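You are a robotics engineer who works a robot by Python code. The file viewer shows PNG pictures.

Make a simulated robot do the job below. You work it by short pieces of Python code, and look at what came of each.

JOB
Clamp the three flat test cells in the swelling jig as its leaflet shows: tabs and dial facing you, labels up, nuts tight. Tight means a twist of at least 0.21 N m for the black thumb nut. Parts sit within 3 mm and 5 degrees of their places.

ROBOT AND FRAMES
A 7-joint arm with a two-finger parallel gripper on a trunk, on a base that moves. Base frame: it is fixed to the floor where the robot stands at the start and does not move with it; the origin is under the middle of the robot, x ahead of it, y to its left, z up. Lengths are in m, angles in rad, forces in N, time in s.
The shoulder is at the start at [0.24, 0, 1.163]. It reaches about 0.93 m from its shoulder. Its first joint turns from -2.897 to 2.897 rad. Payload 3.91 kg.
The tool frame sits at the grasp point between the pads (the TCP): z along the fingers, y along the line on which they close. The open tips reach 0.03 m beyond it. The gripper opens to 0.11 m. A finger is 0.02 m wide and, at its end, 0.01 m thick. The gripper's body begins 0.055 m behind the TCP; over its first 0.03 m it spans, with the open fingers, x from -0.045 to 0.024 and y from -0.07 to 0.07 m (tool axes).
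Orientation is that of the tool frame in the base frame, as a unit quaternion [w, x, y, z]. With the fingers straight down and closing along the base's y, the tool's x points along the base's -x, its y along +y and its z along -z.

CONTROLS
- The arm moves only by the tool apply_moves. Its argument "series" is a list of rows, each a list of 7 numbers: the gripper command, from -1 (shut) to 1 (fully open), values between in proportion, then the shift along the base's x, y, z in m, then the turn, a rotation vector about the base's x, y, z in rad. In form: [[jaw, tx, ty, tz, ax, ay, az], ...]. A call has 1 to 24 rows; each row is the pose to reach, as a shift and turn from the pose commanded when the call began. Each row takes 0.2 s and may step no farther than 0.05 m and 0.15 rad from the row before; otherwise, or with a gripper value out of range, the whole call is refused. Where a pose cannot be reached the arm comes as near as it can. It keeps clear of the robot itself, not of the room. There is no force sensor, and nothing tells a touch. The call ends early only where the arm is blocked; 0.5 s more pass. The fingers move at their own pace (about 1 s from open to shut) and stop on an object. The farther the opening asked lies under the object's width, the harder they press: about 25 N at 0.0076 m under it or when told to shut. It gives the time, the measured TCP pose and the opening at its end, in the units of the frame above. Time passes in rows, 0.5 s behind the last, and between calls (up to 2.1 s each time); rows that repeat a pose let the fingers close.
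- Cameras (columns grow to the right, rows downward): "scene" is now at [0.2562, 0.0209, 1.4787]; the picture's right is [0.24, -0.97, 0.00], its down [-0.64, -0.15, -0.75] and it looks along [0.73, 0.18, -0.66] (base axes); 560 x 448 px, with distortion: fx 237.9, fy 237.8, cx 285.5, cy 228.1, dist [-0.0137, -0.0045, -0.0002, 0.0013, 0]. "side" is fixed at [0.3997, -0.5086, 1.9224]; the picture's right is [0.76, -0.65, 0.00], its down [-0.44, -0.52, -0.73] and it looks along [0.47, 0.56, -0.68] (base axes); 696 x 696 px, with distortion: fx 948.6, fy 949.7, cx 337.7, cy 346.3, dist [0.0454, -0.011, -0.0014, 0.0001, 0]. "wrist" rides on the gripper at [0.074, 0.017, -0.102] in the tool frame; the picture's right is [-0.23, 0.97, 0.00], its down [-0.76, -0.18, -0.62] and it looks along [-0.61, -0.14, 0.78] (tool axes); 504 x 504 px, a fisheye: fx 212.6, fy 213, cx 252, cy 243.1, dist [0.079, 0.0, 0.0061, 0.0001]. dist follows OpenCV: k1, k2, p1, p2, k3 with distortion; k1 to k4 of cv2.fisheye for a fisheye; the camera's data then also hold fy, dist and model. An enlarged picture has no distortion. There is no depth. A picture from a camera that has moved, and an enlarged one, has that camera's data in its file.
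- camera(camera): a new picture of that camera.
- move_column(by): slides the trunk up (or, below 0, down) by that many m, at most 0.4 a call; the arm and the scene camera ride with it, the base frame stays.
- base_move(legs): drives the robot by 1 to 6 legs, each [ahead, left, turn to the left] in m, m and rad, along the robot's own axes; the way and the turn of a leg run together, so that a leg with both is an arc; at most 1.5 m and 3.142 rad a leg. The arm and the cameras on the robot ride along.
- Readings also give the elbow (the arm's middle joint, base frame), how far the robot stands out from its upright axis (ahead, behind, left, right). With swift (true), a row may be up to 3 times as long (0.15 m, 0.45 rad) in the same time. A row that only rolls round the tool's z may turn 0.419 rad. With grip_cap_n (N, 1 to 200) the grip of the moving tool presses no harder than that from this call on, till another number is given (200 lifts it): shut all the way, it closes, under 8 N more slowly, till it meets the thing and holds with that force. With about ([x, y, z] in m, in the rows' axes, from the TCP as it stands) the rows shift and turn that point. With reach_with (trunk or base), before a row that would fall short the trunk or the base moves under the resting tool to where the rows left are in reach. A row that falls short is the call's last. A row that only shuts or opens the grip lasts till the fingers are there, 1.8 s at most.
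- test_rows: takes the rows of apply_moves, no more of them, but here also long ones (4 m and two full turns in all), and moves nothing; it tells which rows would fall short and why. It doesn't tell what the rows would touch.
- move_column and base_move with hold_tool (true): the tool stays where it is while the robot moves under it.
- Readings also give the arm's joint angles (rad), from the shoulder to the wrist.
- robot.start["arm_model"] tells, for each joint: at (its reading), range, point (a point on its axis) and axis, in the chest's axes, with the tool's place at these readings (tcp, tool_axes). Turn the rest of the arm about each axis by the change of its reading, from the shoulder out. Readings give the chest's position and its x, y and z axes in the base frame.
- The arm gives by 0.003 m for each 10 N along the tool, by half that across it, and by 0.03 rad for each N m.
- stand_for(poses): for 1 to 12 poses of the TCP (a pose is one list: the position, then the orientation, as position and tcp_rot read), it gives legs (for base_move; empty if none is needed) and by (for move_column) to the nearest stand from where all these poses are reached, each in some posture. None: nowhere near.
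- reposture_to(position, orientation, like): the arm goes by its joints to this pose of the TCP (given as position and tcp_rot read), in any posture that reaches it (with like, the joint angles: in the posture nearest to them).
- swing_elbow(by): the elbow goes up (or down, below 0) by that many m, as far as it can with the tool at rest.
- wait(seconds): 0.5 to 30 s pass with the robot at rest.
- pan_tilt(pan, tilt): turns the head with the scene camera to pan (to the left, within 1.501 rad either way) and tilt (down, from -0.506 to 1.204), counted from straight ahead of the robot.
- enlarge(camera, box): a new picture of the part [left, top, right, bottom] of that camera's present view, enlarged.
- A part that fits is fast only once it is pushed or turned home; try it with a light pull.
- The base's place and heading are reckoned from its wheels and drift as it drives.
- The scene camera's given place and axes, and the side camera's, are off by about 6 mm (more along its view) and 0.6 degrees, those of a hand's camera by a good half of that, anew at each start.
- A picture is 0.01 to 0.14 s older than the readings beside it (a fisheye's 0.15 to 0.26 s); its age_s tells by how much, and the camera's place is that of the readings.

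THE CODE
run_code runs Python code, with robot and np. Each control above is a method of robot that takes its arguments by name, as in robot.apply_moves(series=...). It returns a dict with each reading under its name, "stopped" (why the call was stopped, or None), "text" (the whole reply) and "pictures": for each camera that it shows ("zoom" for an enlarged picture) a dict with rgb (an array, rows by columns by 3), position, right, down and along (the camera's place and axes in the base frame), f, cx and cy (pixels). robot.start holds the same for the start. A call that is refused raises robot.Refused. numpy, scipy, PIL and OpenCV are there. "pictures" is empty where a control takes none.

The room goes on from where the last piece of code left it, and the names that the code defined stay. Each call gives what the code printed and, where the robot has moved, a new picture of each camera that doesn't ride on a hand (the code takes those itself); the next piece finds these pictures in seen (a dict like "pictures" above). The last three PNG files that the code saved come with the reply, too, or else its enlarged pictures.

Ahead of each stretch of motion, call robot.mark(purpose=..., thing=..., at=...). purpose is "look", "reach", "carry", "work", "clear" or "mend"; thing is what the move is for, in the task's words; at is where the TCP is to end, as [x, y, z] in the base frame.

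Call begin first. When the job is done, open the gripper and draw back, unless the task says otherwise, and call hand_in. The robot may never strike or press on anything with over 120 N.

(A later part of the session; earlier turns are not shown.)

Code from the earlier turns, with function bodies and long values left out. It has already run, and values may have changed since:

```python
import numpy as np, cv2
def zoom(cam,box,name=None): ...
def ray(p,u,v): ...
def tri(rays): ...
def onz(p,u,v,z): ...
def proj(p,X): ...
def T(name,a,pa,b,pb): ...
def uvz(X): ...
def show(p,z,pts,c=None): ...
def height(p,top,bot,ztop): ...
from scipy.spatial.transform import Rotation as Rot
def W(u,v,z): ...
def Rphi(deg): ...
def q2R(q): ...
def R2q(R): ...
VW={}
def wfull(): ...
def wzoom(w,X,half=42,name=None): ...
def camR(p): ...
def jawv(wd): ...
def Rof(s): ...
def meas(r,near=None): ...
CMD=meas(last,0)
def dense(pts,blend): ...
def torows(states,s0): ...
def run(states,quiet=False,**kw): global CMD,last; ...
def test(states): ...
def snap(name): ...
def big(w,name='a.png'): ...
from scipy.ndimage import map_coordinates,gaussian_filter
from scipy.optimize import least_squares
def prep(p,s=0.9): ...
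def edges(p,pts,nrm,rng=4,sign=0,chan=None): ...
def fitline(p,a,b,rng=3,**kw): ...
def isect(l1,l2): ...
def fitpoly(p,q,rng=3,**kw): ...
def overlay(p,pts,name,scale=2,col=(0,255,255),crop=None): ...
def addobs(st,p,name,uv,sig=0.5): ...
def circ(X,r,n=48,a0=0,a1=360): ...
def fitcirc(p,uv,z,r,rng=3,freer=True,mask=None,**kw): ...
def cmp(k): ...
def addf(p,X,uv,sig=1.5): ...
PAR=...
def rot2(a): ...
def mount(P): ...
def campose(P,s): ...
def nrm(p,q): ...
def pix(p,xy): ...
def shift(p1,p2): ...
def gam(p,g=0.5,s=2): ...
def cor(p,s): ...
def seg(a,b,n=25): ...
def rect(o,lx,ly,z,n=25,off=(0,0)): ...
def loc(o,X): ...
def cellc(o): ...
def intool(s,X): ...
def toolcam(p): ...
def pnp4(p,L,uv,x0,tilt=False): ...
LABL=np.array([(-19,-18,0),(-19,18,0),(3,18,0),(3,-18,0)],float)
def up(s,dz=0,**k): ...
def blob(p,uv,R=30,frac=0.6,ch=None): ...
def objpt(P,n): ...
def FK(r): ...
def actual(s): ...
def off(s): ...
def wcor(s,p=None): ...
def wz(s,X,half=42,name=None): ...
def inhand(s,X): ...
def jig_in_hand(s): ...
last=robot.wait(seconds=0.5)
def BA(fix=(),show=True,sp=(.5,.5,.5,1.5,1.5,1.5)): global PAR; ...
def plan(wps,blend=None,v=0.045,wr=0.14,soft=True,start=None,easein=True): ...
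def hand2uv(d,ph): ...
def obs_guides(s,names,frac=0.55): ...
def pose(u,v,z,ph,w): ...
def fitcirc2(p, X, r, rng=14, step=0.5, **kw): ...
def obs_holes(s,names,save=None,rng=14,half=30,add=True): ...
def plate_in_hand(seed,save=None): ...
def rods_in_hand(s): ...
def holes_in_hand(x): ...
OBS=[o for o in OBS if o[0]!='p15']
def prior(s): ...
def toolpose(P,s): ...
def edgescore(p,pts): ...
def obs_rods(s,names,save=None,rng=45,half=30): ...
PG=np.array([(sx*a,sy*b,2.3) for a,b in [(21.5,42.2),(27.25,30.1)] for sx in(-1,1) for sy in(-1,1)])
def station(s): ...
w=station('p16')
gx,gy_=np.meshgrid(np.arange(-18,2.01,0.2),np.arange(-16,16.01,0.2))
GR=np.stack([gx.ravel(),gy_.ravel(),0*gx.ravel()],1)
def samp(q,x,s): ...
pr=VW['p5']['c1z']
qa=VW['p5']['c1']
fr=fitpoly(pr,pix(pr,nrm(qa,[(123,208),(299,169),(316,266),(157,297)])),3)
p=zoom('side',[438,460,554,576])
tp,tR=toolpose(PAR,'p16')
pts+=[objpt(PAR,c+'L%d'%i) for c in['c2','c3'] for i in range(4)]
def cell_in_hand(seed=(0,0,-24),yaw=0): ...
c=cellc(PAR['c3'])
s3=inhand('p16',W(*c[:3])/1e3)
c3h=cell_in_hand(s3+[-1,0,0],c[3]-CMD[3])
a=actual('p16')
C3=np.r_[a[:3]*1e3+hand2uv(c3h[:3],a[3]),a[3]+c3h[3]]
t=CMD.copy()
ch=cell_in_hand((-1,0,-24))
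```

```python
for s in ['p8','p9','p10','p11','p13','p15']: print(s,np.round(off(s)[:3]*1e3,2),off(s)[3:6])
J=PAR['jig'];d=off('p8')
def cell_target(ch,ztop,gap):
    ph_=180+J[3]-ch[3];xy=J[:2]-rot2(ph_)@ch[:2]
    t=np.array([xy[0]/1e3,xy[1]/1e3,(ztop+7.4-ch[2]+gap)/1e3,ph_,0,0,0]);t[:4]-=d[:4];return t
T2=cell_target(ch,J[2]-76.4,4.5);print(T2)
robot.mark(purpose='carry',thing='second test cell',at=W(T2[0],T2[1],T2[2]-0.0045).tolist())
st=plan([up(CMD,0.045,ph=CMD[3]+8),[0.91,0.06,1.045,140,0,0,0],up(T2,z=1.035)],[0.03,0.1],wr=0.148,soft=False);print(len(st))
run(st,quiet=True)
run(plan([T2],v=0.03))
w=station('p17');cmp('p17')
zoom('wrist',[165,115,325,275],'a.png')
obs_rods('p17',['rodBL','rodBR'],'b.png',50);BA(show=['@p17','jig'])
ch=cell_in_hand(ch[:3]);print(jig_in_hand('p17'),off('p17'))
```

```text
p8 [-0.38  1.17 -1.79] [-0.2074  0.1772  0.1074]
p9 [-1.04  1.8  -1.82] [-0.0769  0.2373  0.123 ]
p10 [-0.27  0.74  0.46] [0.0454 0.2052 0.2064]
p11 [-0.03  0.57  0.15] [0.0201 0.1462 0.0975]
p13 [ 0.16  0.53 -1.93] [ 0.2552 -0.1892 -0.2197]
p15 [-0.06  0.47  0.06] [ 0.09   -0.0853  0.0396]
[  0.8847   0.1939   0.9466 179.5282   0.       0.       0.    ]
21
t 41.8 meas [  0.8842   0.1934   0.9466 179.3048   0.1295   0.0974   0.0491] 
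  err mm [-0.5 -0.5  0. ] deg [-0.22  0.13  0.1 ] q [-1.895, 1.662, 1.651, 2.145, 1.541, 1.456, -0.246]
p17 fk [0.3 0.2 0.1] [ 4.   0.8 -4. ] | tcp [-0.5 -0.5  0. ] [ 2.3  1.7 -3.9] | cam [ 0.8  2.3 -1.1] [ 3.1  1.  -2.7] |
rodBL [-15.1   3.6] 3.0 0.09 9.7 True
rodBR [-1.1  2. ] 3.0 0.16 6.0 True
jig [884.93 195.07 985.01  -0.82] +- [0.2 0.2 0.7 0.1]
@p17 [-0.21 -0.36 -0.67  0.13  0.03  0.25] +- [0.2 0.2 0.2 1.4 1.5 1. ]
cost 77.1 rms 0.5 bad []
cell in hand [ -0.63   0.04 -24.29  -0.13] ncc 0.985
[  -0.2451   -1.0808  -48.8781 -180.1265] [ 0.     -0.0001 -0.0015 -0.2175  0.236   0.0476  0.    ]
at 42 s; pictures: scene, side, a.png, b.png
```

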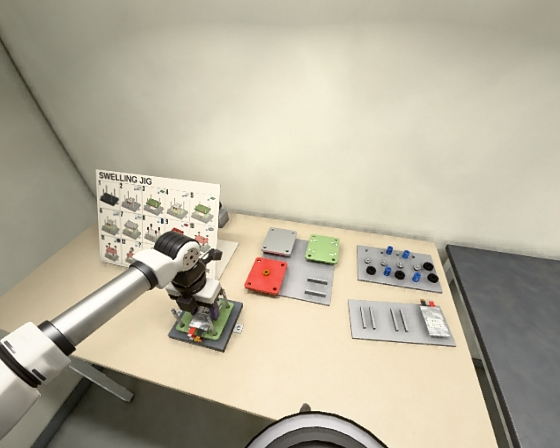

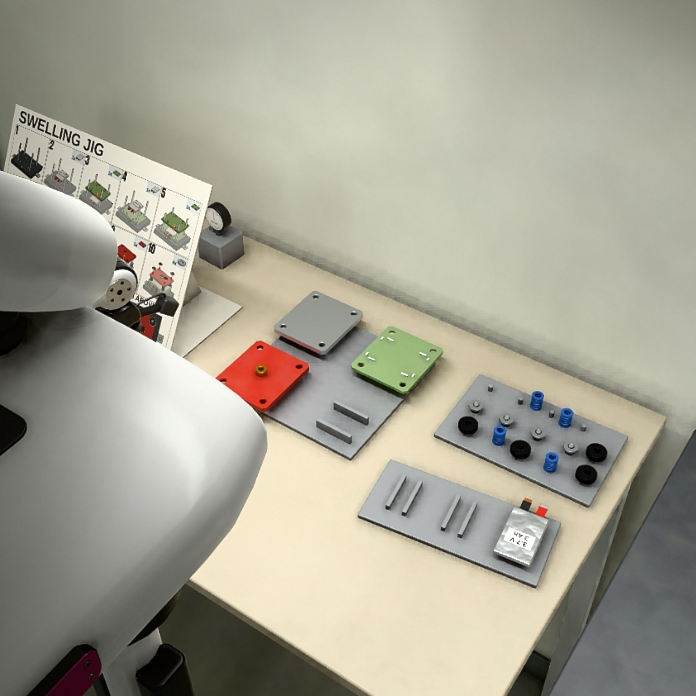

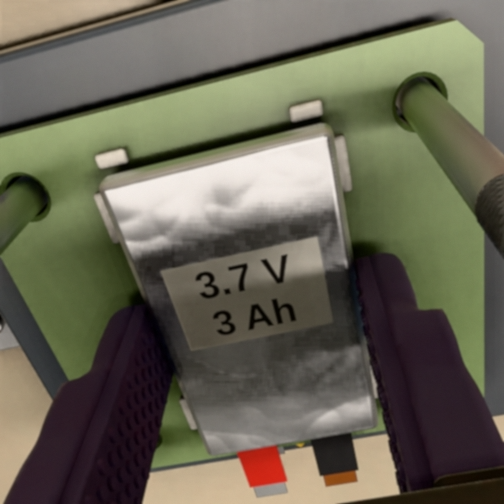

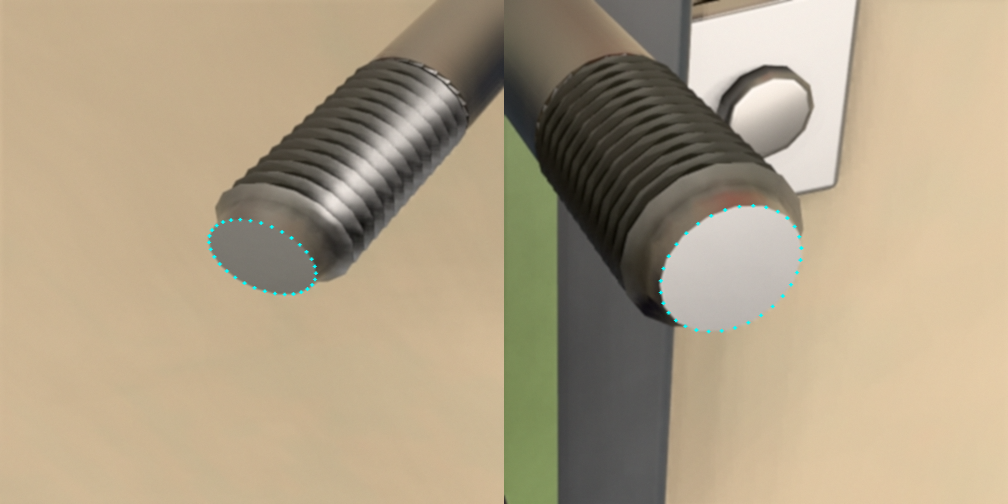

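```python
def guides_in_hand(sh,z):
    wt=toolcam(wfull());D=[]
    for l in [(-42.2,21.5),(-42.2,-21.5)]:
        X=np.r_[sh[:2]+rot2(sh[3]+180)@l,z]/1e3;p=wzoom(wt,X,30);q=toolcam(p);uv=proj(q,X)[0]
        c=blob(p,uv,70,0.55,2);c=blob(p,c,70,0.55,2);D.append((onz(q,*c,X[2])-X)*1e3)
    print('guides off',np.round(D,2).tolist());return np.mean(D,0)
sh=jig_in_hand('p17');gd=guides_in_hand(sh,sh[2]+12.4+2.3)
dh=sh[:3]+[gd[0],gd[1],12.4]-ch[:3]+[0,0,7.4];print(dh)
dd=hand2uv(dh,CMD[3]);t=CMD.copy();t[:2]+=dd[:2]/1e3;t[3]+=sh[3]+180-ch[3]
run([up(t,-0.0012),up(t,dd[2]/1e3+0.001),up(t,dd[2]/1e3-0.0006)])
w=station('p18');cmp('p18')
zoom('wrist',[165,115,325,275],'a.png')
obs_rods('p18',['rodBL','rodBR'],None,50);BA(show=['@p18'])
ch=cell_in_hand(ch[:3]);sh=jig_in_hand('p18');gd=guides_in_hand(sh,sh[2]+12.4+2.3);print(sh[:3]+[gd[0],gd[1],12.4]-ch[:3]+[0,0,7.4],off('p18'))
zoom('scene',[172,300,232,348],'b.png');
```

```text
guides off [[-0.25, 0.07, -0.0], [-0.31, 0.1, -0.0]]
[ 0.1115 -1.0287 -4.7842]
t 42.7 meas [  0.8842   0.1949   0.9403 179.4184   0.2428   0.0816   0.0491] 
  err mm [-0.4 -0.  -0.9] deg [-0.11  0.24  0.08] q [-1.897, 1.656, 1.663, 2.142, 1.552, 1.449, -0.243]
p18 fk [-0.4  0.9  0.1] [ 3.7  0.7 -2.4] | tcp [-0.4 -0.  -0.9] [ 4.2  1.4 -1.9] | cam [-0.4  0.9 -0.5] [ 2.7  0.7 -1.5] |
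rodBL [ 4.5 -6.3] 2.92 0.09 9.1 True
rodBR [-19.7  -5.1] 2.92 0.18 5.7 True
@p18 [ 0.21 -0.35  0.84 -0.09 -0.08 -0.43] +- [0.2 0.2 0.2 1.4 1.5 1. ]
cost 77.9 rms 0.5 bad []
cell in hand [ -0.64   0.03 -24.29  -0.13] ncc 0.985
guides off [[-0.21, 0.12, 0.0], [-0.28, 0.17, 0.0]]
[-0.2721  0.5872 -0.83  ] [-0.0003  0.0005 -0.0001 -0.1604  0.2069  0.0359  0.    ]
at 43 s; pictures: scene, side, a.png, b.png
```

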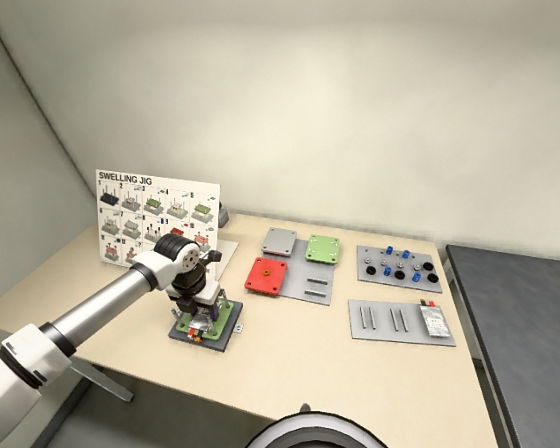

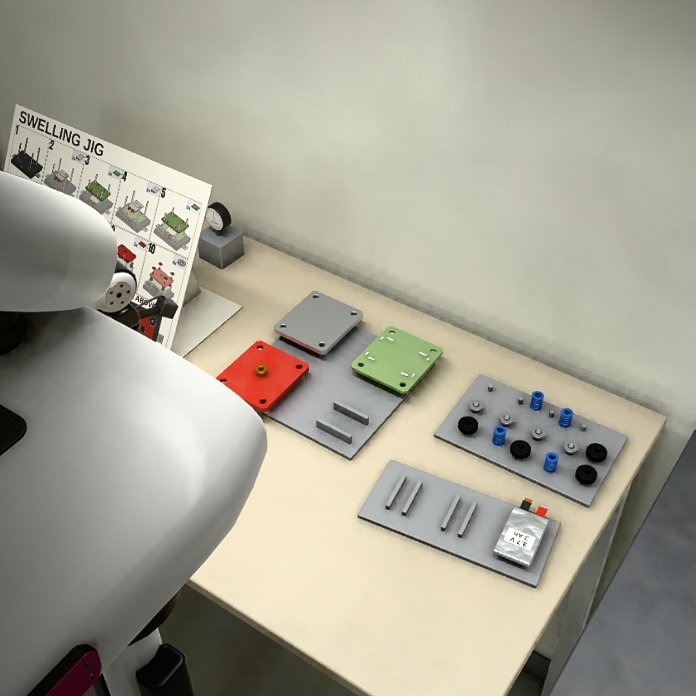

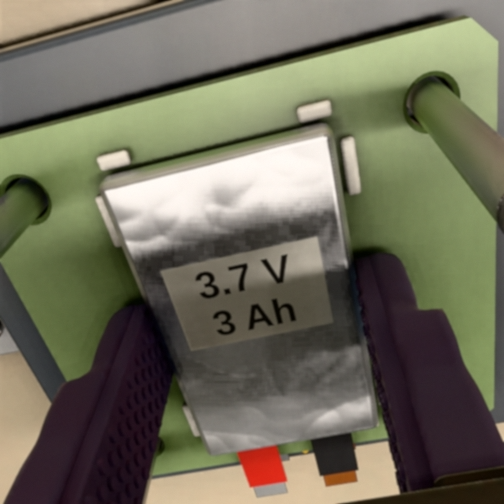

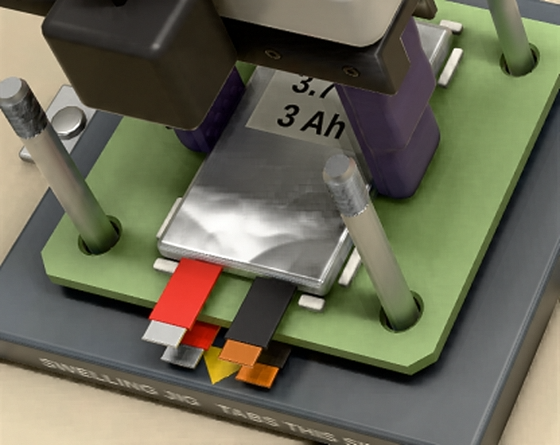

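```python
t=up(CMD,-0.0005);t[1]-=0.0003
robot.mark(purpose='clear',thing='second test cell',at=W(CMD[0],CMD[1],1.0).tolist())
run([t,up(t,w=0.066)],quiet=True)
OFFS=np.array([-0.0002,0.0007,-0.0014,0,0,0,0])
g=PAR['g2'];G=pose(g[0],g[1],g[2]-5.3+30,180+g[3],0.11)
robot.mark(purpose='reach',thing='second green plate',at=W(*G[:3]).tolist())
st=plan([up(CMD,z=1.05,w=0.095),up(G,z=1.01),up(G,0.02)],[0.04,0.06],soft=False)
st=st+plan([G],v=0.012,start=st[-1],easein=False)
print(len(st));run(st)
w=station('p19');cmp('p19');big(w)
obs_holes('p19',['g2FL','g2FR','g2BL','g2BR','gyBR','gyFR'],'c.png',25)
BA(show=['mount','g2','gy','@p19'])
g=PAR['g2'];print(inhand('p19',W(*g[:3])/1e3),g[3]-actual('p19')[3],off('p19'))
zoom('scene',[165,290,240,350],'b.png');
```

```text
17
t 47.2 meas [  1.1936  -0.0745   0.9327 179.1911   0.2269  -0.0323   0.1098] 
  err mm [-0.2  0.2 -1.1] deg [ 0.19  0.23 -0.03] q [-0.768, 1.653, 1.735, 1.44, 1.47, 1.422, -0.656]
p19 fk [-0.6  0.4 -3.2] [ 4.1 -0.1  2.1] | tcp [-0.2  0.2 -1.1] [ 4.  -0.6  3.3] | cam [-0.1  1.5 -3. ] [1.4 0.3 4.5] |
g2FL [ 7.  -9.1] 5.67 0.13 True
g2FR [-0.9 -7.5] 5.66 0.14 True
g2BL [15.9 -1.2] 5.67 0.13 True
g2BR [2.7 4.8] 5.68 0.12 True
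gyBR [17.8 -4.3] 5.65 0.15 True
gyFR [-21.6  10.2] 5.57 0.02 True
mount [-3.25  3.25  3.89  1.34 -4.51 -2.85] +- [0.2 0.2 0.6 0.7 0.8 0.9]
g2 [1193.59  -74.26  907.47   -1.01] +- [0.2 0.3 0.7 0.1]
gy [1196.3    75.7   910.95   -1.32] +- [0.3 0.3 0.7 0.1]
@p19 [ 0.5   0.35  1.5  -1.08 -2.41  2.35] +- [0.2 0.3 0.3 1.2 1.2 1. ]
cost 192.5 rms 0.9 bad [('p19', 'gyFR', [11.4, -8.3])]
[  0.2197   0.1354 -25.5752] -180.27310779938236 [-0.      0.0006 -0.0008  0.2548  0.1361 -0.121   0.    ]
at 47 s; pictures: scene, side, a.png, c.png, b.png
```

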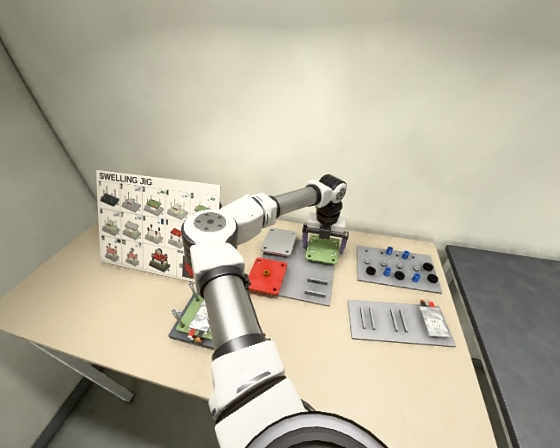

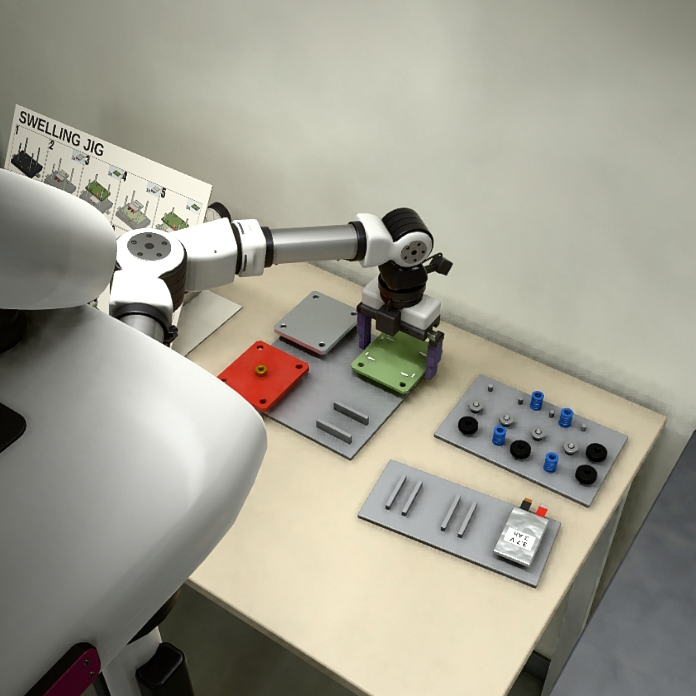

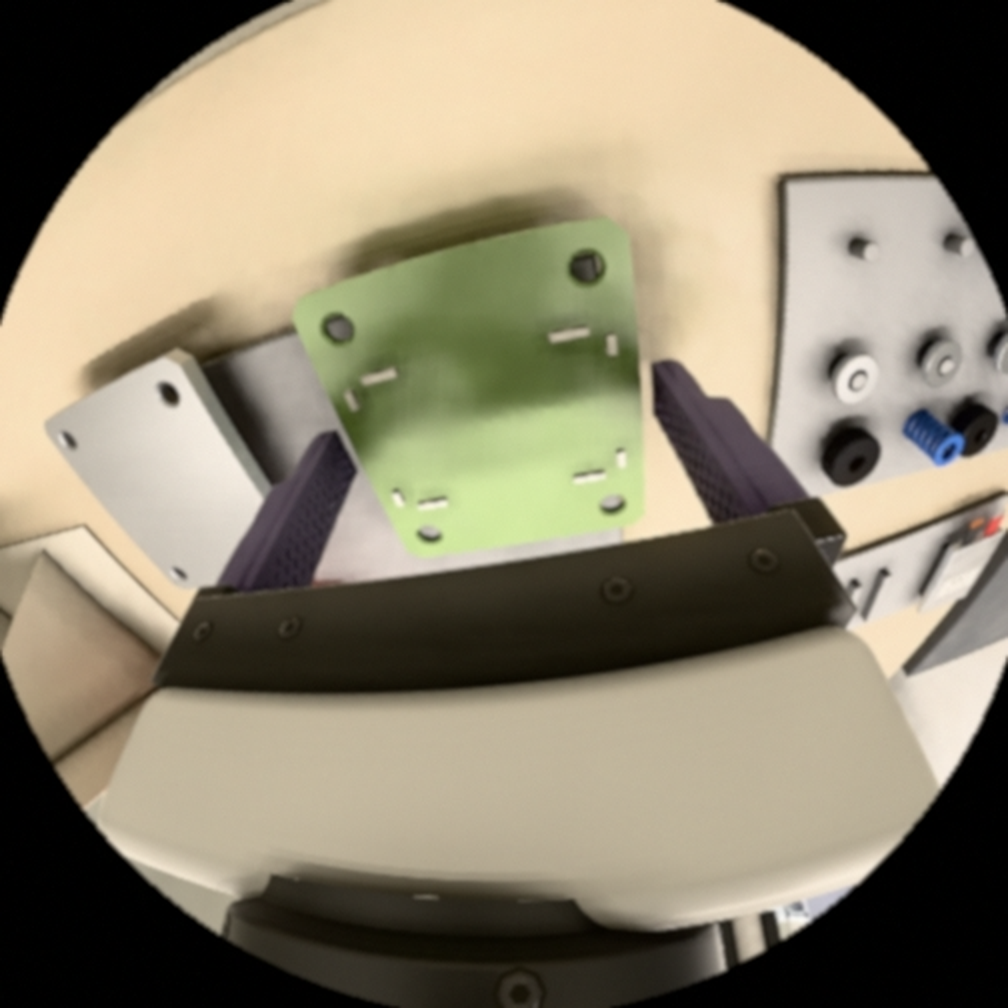

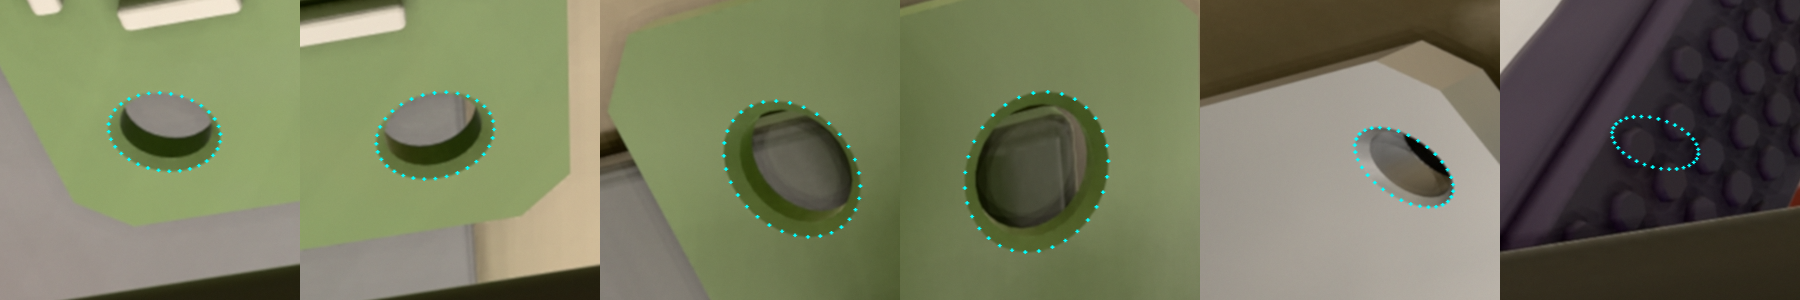

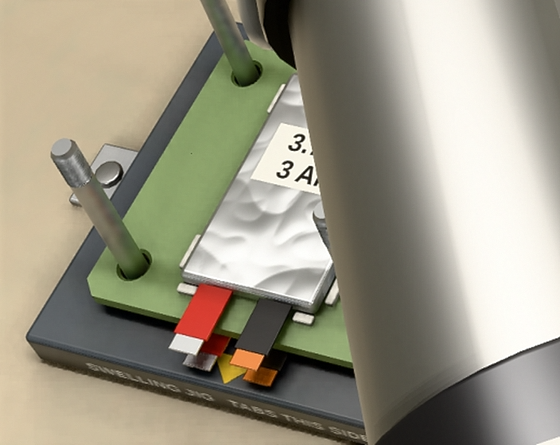

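```python
OBS=[o for o in OBS if not(o[0]=='p19' and o[1]=='gyFR')]
BA(show=['mount','g2','gy','@p19'])
g=PAR['g2'];print(inhand('p19',W(*g[:3])/1e3),g[3]-actual('p19')[3],off('p19'))
VW['p19']['w']=zoom('wrist',[408,158,488,218],'a.png');VW['p19']['n']=zoom('wrist',[405,190,495,255],'b.png')
```

```text
mount [-3.21  3.33  3.96  1.79 -4.96 -2.64] +- [0.2 0.2 0.6 0.7 0.8 0.9]
g2 [1193.51  -74.24  907.74   -1.04] +- [0.2 0.3 0.7 0.1]
gy [1196.22   75.69  910.85   -1.  ] +- [0.3 0.3 0.7 0.1]
@p19 [ 0.49  0.31  1.8   0.45 -0.41  1.24] +- [0.2 0.3 0.3 1.2 1.2 1. ]
cost 81.8 rms 0.5 bad []
[  0.2425   0.139  -25.6124] -180.23958266209064 [-0.0001  0.0005 -0.0005  0.1913  0.2513 -0.0342  0.    ]
at 47 s; pictures: a.png, b.png
```

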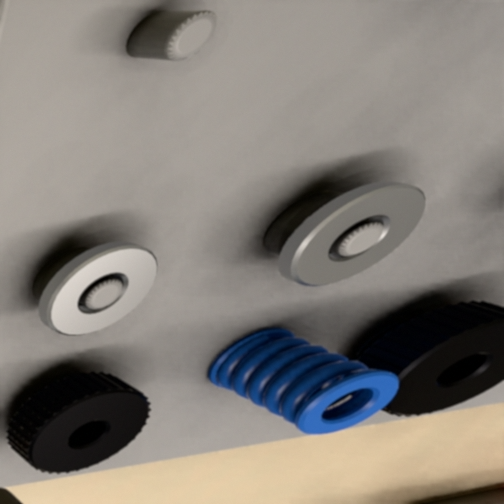

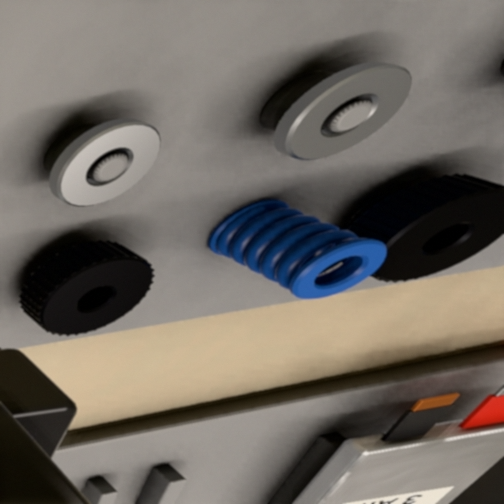

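```python
t=up(CMD,-0.0008,w=0.108);t[3]-=0.1
run([t,up(t,w=0)],grip_cap_n=30)
ph=plate_in_hand(np.array([0.2,0,-24.8]))
def plate_target(ph,thick,gap=4):
    J=PAR['jig'];d=off('p13');ph_=90+J[3]-ph[3];xy=J[:2]-rot2(ph_)@ph[:2]
    t=np.array([xy[0]/1e3,xy[1]/1e3,(J[2]+gap+thick-ph[2])/1e3,ph_,0,0,0]);t[:4]-=d[:4];return t
H=plate_target(ph,5);print(H)
robot.mark(purpose='carry',thing='second green plate',at=W(H[0],H[1],0.946).tolist())
st=plan([up(CMD,z=1.045),up(H,0.028),H],[0.09,0.025])
print(len(st));run(st)
w=station('p20');cmp('p20')
ph=plate_in_hand(ph[:3],'a.png')
obs_holes('p20',['redFL','redBL','gyFL'],None);BA(show=False)
obs_rods('p20',['rodFR'],'c.png',12);BA(show=['@p20','jig'])
print(rods_in_hand('p20')-holes_in_hand(ph),off('p20'))
```

```text
t 48.6 meas [  1.1934  -0.0743   0.9331 178.9638   0.2105  -0.1462   0.1017] 
  err mm [-0.4  0.5  0.1] deg [ 0.06  0.21 -0.15] q [-0.77, 1.653, 1.735, 1.44, 1.47, 1.421, -0.651]
plate in hand [  0.06   0.05 -23.88   0.16   0.23  -0.11] res 0.41
[ 0.8848  0.1944  1.0199 88.7674  0.      0.      0.    ]
16
t 52.0 meas [ 0.8845  0.1953  1.0187 88.659  -0.184  -0.1368  0.1017] 
  err mm [-0.2  0.9 -1.2] deg [-0.11 -0.18 -0.14] q [-1.897, 1.616, 1.426, 2.126, 1.454, 1.667, 1.344]
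p20 fk [ 0.3  0.7 -1.5] [-2.1 -2.3 -3.3] | tcp [-0.2  0.9 -1.2] [-3.2 -2.4 -1.9] | cam [ 0.7  1.7 -2.7] [-2.2 -1.4 -1.7] |
plate in hand [  0.07   0.04 -23.85   0.14   0.19  -0.09] res 0.31
redFL [-2.6 -5.4] 5.73 0.08 True
redBL [-5.3 -5. ] 5.76 0.14 True
gyFL [-7.1 -4.4] 5.69 0.12 True
rodFR [-6.6  3.1] 2.94 0.1 33.9 True
jig [884.95 195.1  984.96  -0.82] +- [0.2 0.2 0.6 0.1]
@p20 [-0.19  0.26  0.03  0.31  0.94  3.06] +- [0.3 0.2 0.4 1.4 1.3 0.9]
cost 86.3 rms 0.5 bad []
[[-0.562  -0.2213 -9.616 ]
 [-0.1851 -0.2198 -9.472 ]
 [-0.1873  0.2269 -9.4765]
 [-0.5642  0.2254 -9.6205]] [ 0.0002  0.001  -0.0015 -0.0122 -0.0898 -0.0837  0.    ]
at 52 s; pictures: scene, side, a.png, c.png
```

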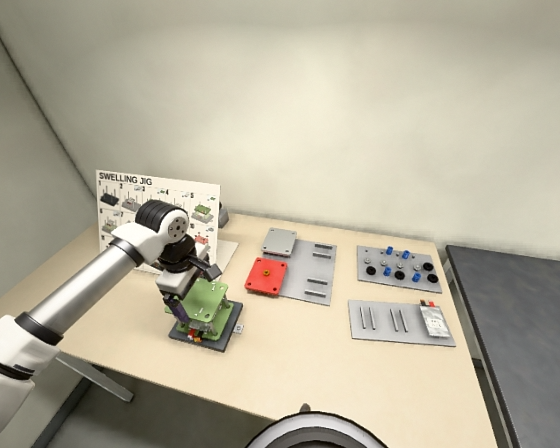

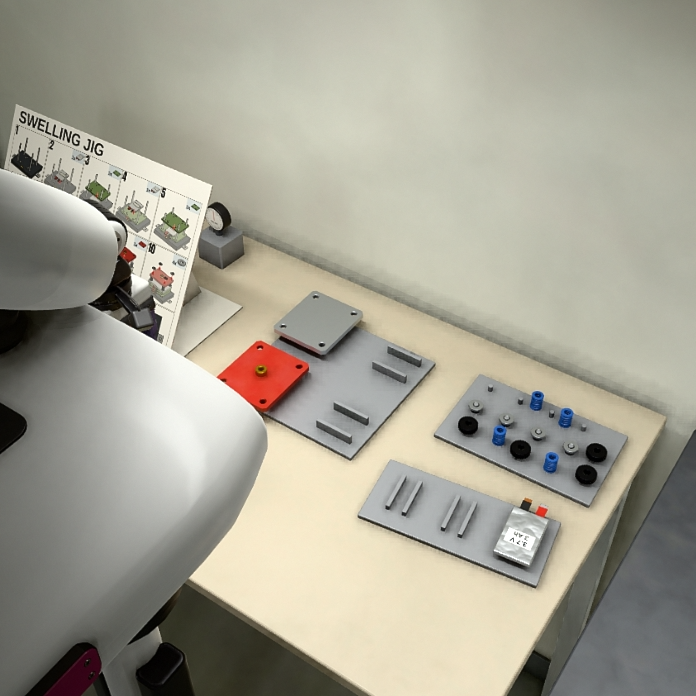

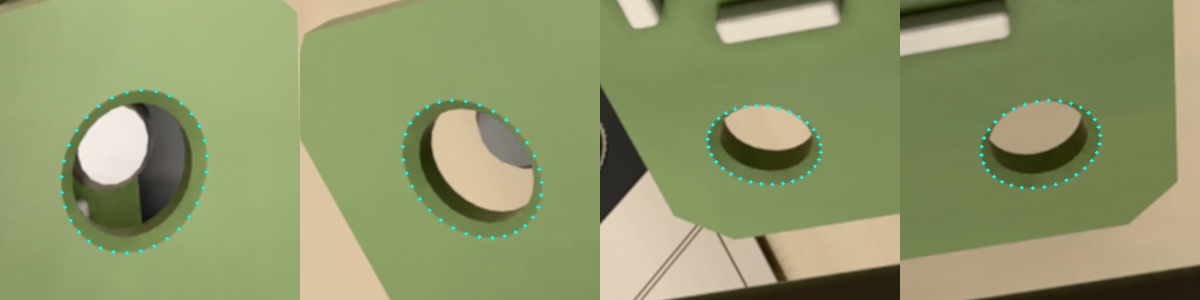

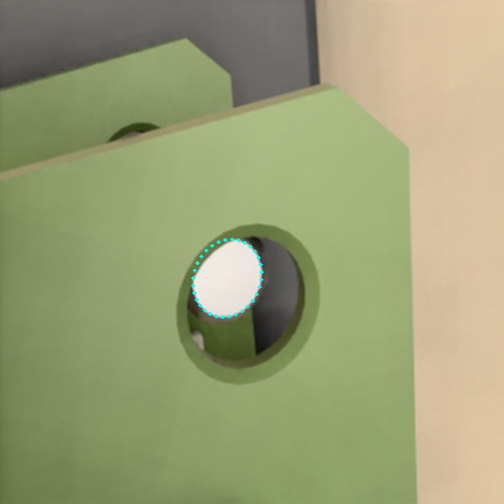

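```python
def lower_plate(s,ph,seat,extra=0.5,thick=5):
    d=(rods_in_hand(s)-holes_in_hand(ph));dd=hand2uv(d.mean(0),CMD[3])
    hh=holes_in_hand(ph)[:,:2]-ph[:2];dy=np.degrees(np.sum(hh[:,0]*d[:,1]-hh[:,1]*d[:,0])/np.sum(hh**2))
    t=CMD.copy();t[:2]+=dd[:2]/1e3;t[3]+=dy;print(dd,dy)
    z0=t[2];e=up(t,(dd[2]-seat-extra)/1e3)
    st=[up(t,-0.002),up(t,-0.005),up(t,-0.009),up(t,-0.015)]
    st+=plan([up(e,0.005)],v=0.016,soft=False,start=st[-1],easein=False)+[up(e,0.001),e]
    return st
run(lower_plate('p20',ph,64.0))
w=station('p21');cmp('p21')
obs_rods('p21',['rodFR','rodBR'],'c.png',50);BA(show=['@p21'])
zoom('wrist',[130,90,340,300],'a.png')
zoom('scene',[165,290,235,346],'b.png');
print(rods_in_hand('p21')-holes_in_hand(ph),off('p21'))
def plate_slip(ph):
    wt=toolcam(wfull());o=[]
    for l in PG[[1,2,3,6,7]]:
        X=(l+ph[:3])/1e3;p=wzoom(wt,X,30);q=toolcam(p);uv=proj(q,X)[0]
        try: o.append(np.round(blob(p,uv,70,0.55,2)-uv,1).tolist())
        except Exception as e: pass
    print(o)
plate_slip(ph)
```

```text
[-0.0109 -0.3745 -9.5462] 0.28427256717351684
t 54.3 meas [ 0.8857  0.1953  0.9454 88.9807  0.0686 -0.0918  0.1017] 
  err mm [ 0.9  1.3 -0.5] deg [-0.07  0.07 -0.09] q [-1.902, 1.525, 1.581, 2.142, 1.614, 1.585, 1.335]
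p21 fk [ 0.7  0.2 -0.9] [-1.2 -1.8 -1. ] | tcp [ 0.9  1.3 -0.5] [ 1.2 -1.6 -1.2] | cam [ 0.9  1.7 -0.9] [-2.1 -3.2  1.5] |
rodFR [  6.1 -16.5] 2.98 0.19 5.4 True
rodBR [-14.3 -11.3] 2.97 0.15 8.9 True
@p21 [-0.2   0.79 -0.4   0.01 -0.64  1.56] +- [0.2 0.2 0.2 1.5 1.4 1. ]
cost 88.4 rms 0.5 bad []
[[-0.0995  0.5038 63.7289]
 [-0.166   0.5034 63.7972]
 [-0.1658  0.4249 63.7761]
 [-0.0994  0.4252 63.7078]] [ 0.0008  0.001  -0.0008  0.0317 -0.0801 -0.1408  0.    ]
[[-0.6, -1.1], [0.9, 1.3], [1.5, -0.2], [2.9, 1.1], [0.8, 1.7]]
at 54 s; pictures: scene, side, c.png, a.png, b.png
```

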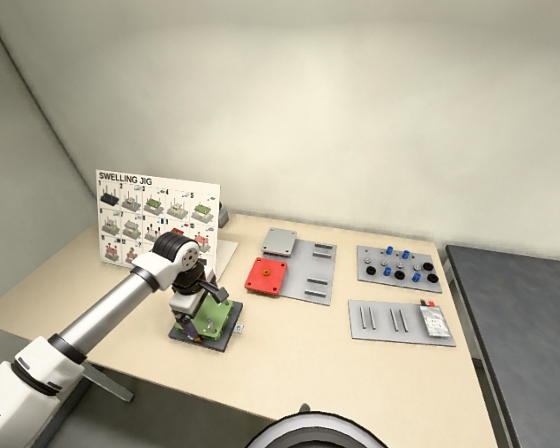

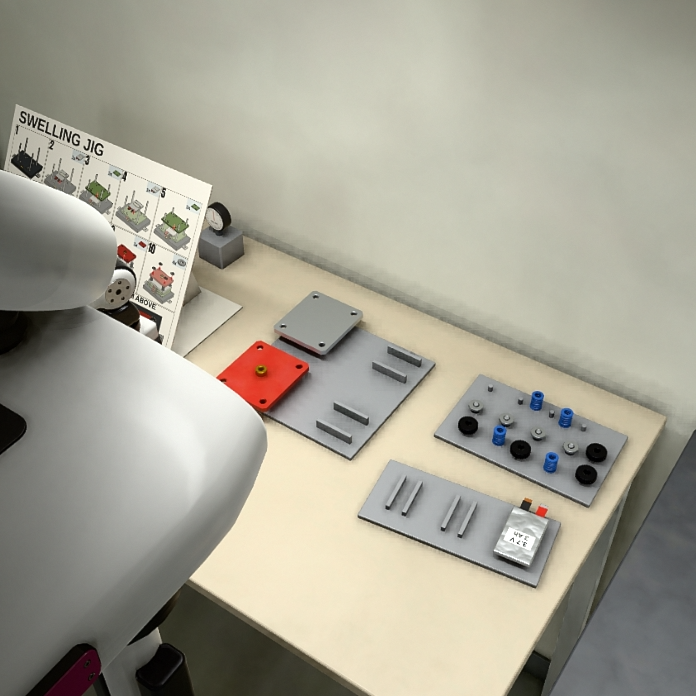

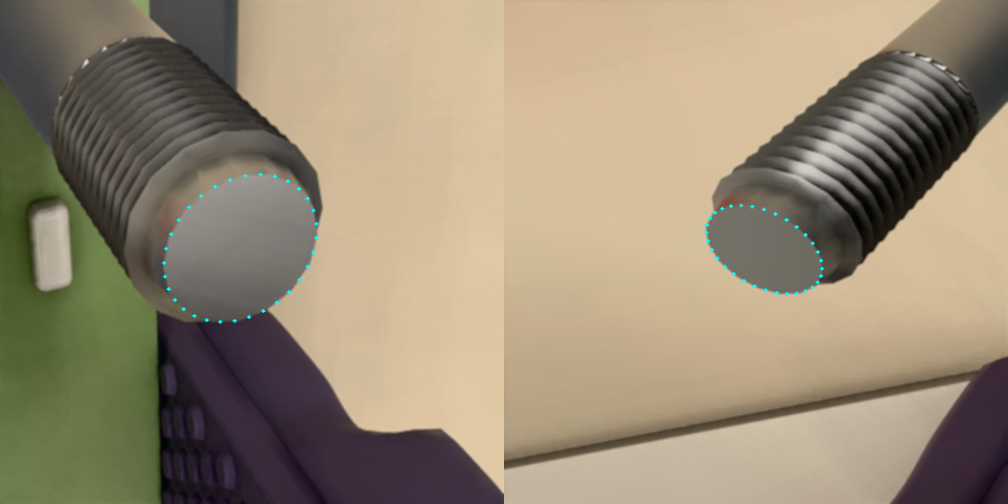

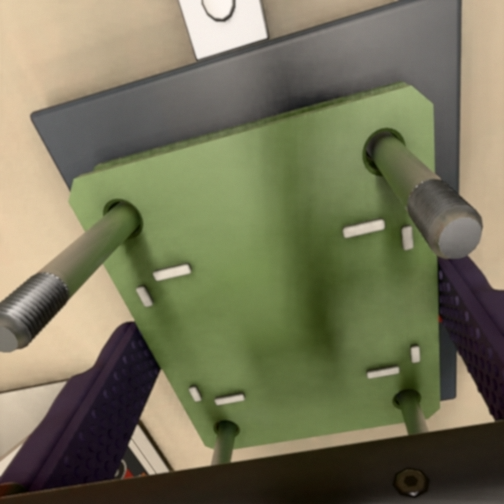

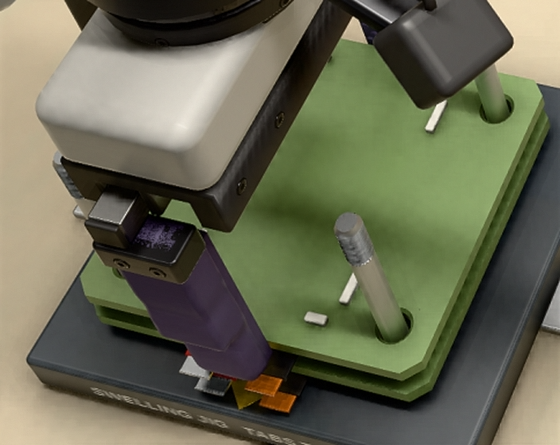

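```python
robot.mark(purpose='clear',thing='second green plate',at=W(CMD[0],CMD[1],1.03).tolist())
run([up(CMD,w=0.11)],quiet=True)
d=off('p16');print(d)
G=np.array([C3[0]/1e3,C3[1]/1e3,(C3[2]+24.2)/1e3,C3[3],0,0,0.066]);G[:4]-=d[:4];G[:2]+=rot2(C3[3])@[0.0005,0];print(G)
robot.mark(purpose='reach',thing='third test cell',at=W(*G[:3]).tolist())
st=plan([up(CMD,z=1.05),up(G,z=1.01),up(G,0.02)],[0.04,0.07],soft=False)
st=st+plan([G],v=0.012,start=st[-1],easein=False)
print(len(st));run(st)
w=station('p22');cmp('p22')
ch=cell_in_hand((0,0,-24))
zoom('wrist',[165,115,325,275],'a.png')
zoom('scene',[165,290,240,350],'b.png');
```

```text
[ 0.0009  0.0005 -0.0014 -0.0669  0.0585  0.138   0.    ]
[ 1.0006 -0.3784  0.9289  6.4264  0.      0.      0.066 ]
21
t 59.3 meas [ 0.9993 -0.3793  0.9287  6.6133  0.1318  0.2196  0.0656] 
  err mm [-1.4 -0.8 -0.2] deg [0.19 0.13 0.22] q [-0.337, 1.571, 1.665, 1.873, 1.595, 1.482, 1.475]
p22 fk [ 0.3  0.1 -0.3] [1.  3.6 4. ] | tcp [-1.4 -0.8 -0.2] [2.3 3.8 3.3] | cam [ 0.6 -0.3 -1.9] [1.9 4.4 4.3] |
cell in hand [ -0.22   0.15 -24.99  -0.19] ncc 0.993
at 59 s; pictures: scene, side, a.png, b.png
```

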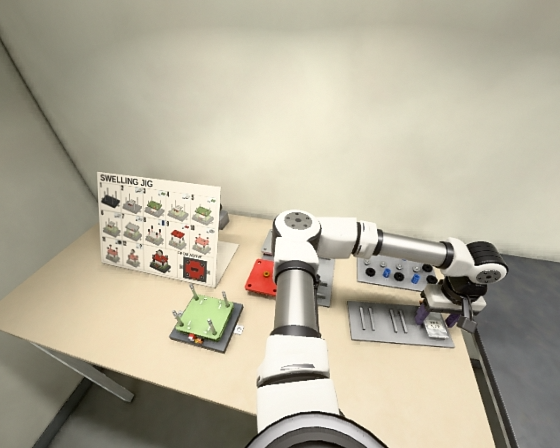

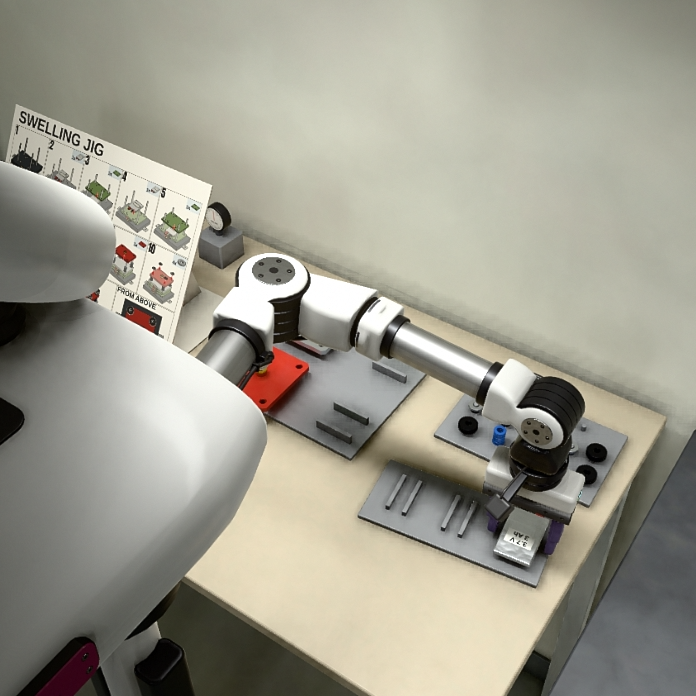

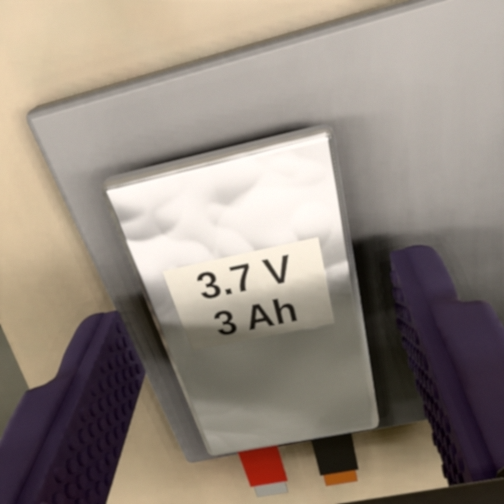

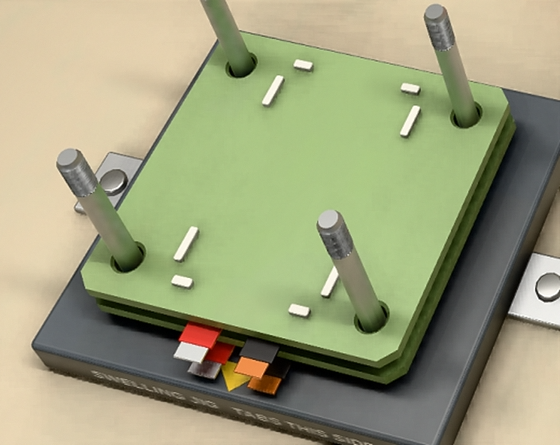

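```python
run([up(CMD,w=0)],grip_cap_n=15)
ch=cell_in_hand(ch[:3])
J=PAR['jig'];d=(off('p8')+off('p17'))/2
T2=cell_target(ch,J[2]-63.8,4.0);print(T2)
robot.mark(purpose='carry',thing='third test cell',at=W(T2[0],T2[1],T2[2]-0.004).tolist())
st=plan([up(CMD,0.045,ph=CMD[3]+8),[0.91,0.06,1.045,145,0,0,0],up(T2,z=1.035)],[0.03,0.1],wr=0.148,soft=False);print(len(st))
run(st,quiet=True)
run(plan([T2],v=0.03))
w=station('p23');cmp('p23')
zoom('wrist',[165,115,325,275],'a.png')
obs_rods('p23',['rodBL','rodBR'],'b.png',50);BA(show=['@p23','jig'])
ch=cell_in_hand(ch[:3]);sh=jig_in_hand('p23');gd=guides_in_hand(sh,sh[2]+25+2.3)
dh=sh[:3]+[gd[0],gd[1],25]-ch[:3]+[0,0,7.5];print(dh,sh[3]+180-ch[3],off('p23'))
```

```text
t 61.0 meas [ 0.9998 -0.3788  0.9329  6.6133  0.123   0.1054  0.0494] 
  err mm [-0.8 -0.4  4. ] deg [0.19 0.12 0.11] q [-0.337, 1.574, 1.662, 1.874, 1.592, 1.485, 1.475]
cell in hand [ -0.09   0.06 -27.07  -0.14] ncc 0.99
[  0.885    0.1946   0.9613 179.5411   0.       0.       0.    ]
22
t 67.1 meas [  0.8852   0.1943   0.9617 179.3048   0.0653  -0.3564   0.0494] 
  err mm [ 0.2 -0.3  0.4] deg [-0.24  0.07 -0.36] q [-1.902, 1.653, 1.628, 2.142, 1.532, 1.475, -0.237]
p23 fk [-0.2  0.9 -0.5] [-1.1 -3.3 -4.3] | tcp [ 0.2 -0.3  0.4] [ 1.2 -6.2 -4.1] | cam [ 0.1  2.  -2.9] [-1.1 -3.6 -3.2] |
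rodBL [1.8 3.4] 2.96 0.14 7.4 True
rodBR [0.8 4.5] 2.98 0.2 27.6 True
jig [884.91 195.05 984.92  -0.83] +- [0.2 0.2 0.6 0.1]
@p23 [ 0.19  0.07 -0.08 -0.03  0.03 -0.07] +- [0.2 0.2 0.2 1.4 1.5 1. ]
cost 88.5 rms 0.5 bad []
cell in hand [ -0.18   0.09 -26.97  -0.13] ncc 0.983
guides off [[-0.41, -0.07, 0.0], [-0.25, 0.21, -0.0]]
[ 0.0616  0.361  -4.6147] 0.01331907742750113 [-0.      0.0009 -0.0011 -0.2503 -0.0645 -0.1853  0.    ]
at 67 s; pictures: scene, side, a.png, b.png
```

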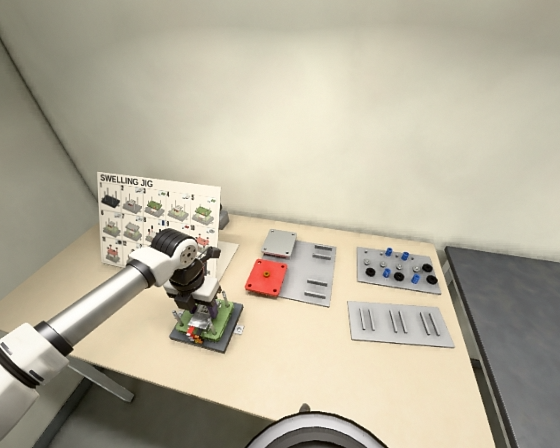

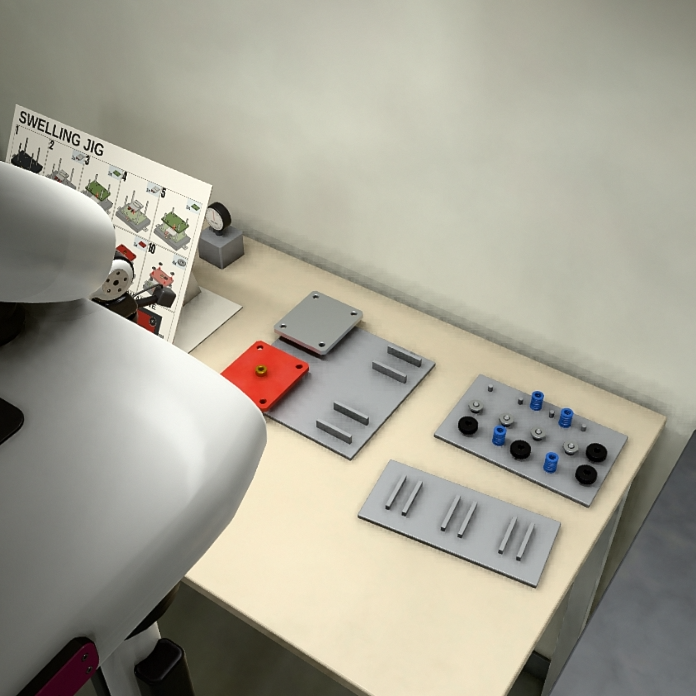

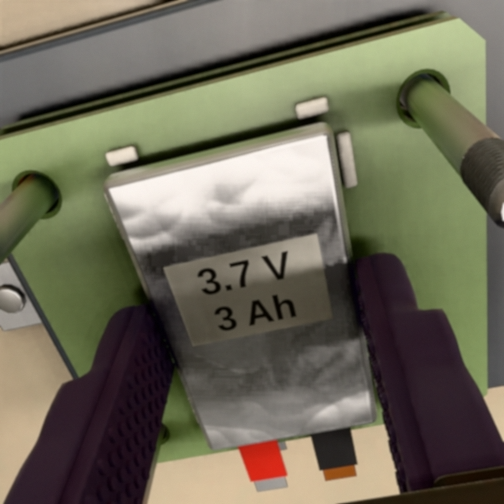

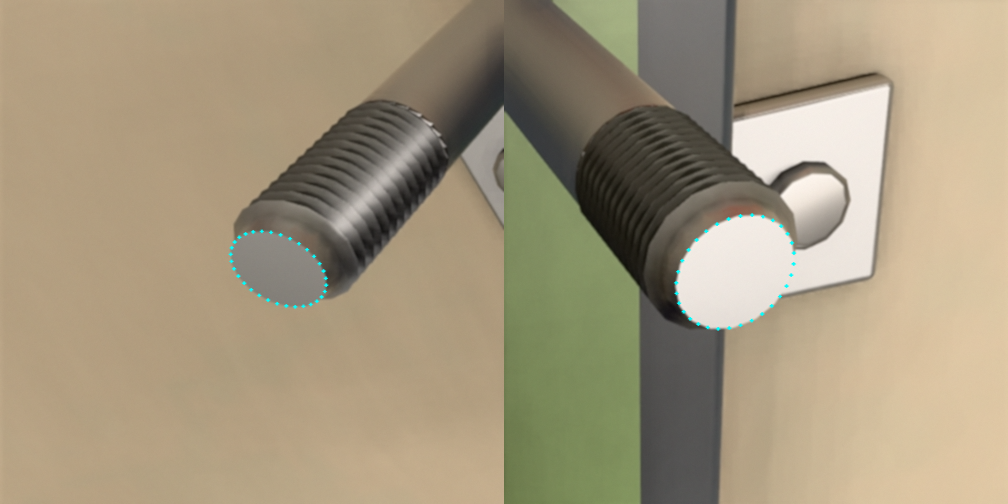

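```python
dd=hand2uv(dh,CMD[3]);t=CMD.copy();t[:2]+=dd[:2]/1e3*0.7
run([up(t,-0.0015),up(t,dd[2]/1e3+0.0004),up(t,dd[2]/1e3-0.0008)])
w=station('p24');cmp('p24')
zoom('wrist',[165,115,325,275],'a.png')
obs_rods('p24',['rodBL','rodBR'],None,50);BA(show=['@p24'])
ch=cell_in_hand(ch[:3]);sh=jig_in_hand('p24');gd=guides_in_hand(sh,sh[2]+25+2.3)
dh=sh[:3]+[gd[0],gd[1],25]-ch[:3]+[0,0,7.5];print(dh,off('p24'))
zoom('scene',[172,295,232,343],'b.png');
print(last['chest position'],last['trunk travel left (down, up)'])
```

```text
t 68.1 meas [  0.8853   0.1957   0.9558 179.3048   0.0653  -0.3564   0.0494] 
  err mm [ 0.3  1.4 -0.1] deg [-0.24  0.07 -0.36] q [-1.902, 1.648, 1.641, 2.143, 1.545, 1.468, -0.237]
p24 fk [-0.8  1.4 -0.7] [ 0.8 -2.5 -5.5] | tcp [ 0.3  1.4 -0.1] [ 1.2 -6.2 -4.1] | cam [-0.9  1.1 -1.7] [ 0.4 -4.2 -2.4] |
rodBL [-2.3 -2.1] 2.96 0.14 9.0 True
rodBR [-6.2 -1.2] 2.97 0.19 22.9 True
@p24 [ 0.   -0.23  0.18  0.17  0.01  0.28] +- [0.2 0.2 0.2 1.4 1.5 1. ]
cost 88.6 rms 0.5 bad []
cell in hand [ -0.13   0.05 -27.12  -0.13] ncc 0.984
guides off [[-0.34, -0.23, 0.0], [-0.2, 0.12, 0.0]]
[-0.8498  0.3924  0.4794] [-0.0009  0.0012 -0.0006 -0.3005  0.0566 -0.1424  0.    ]
[0.5155, 0.0382, 1.1701] [-0.685, -0.003]
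at 68 s; pictures: scene, side, a.png, b.png
```

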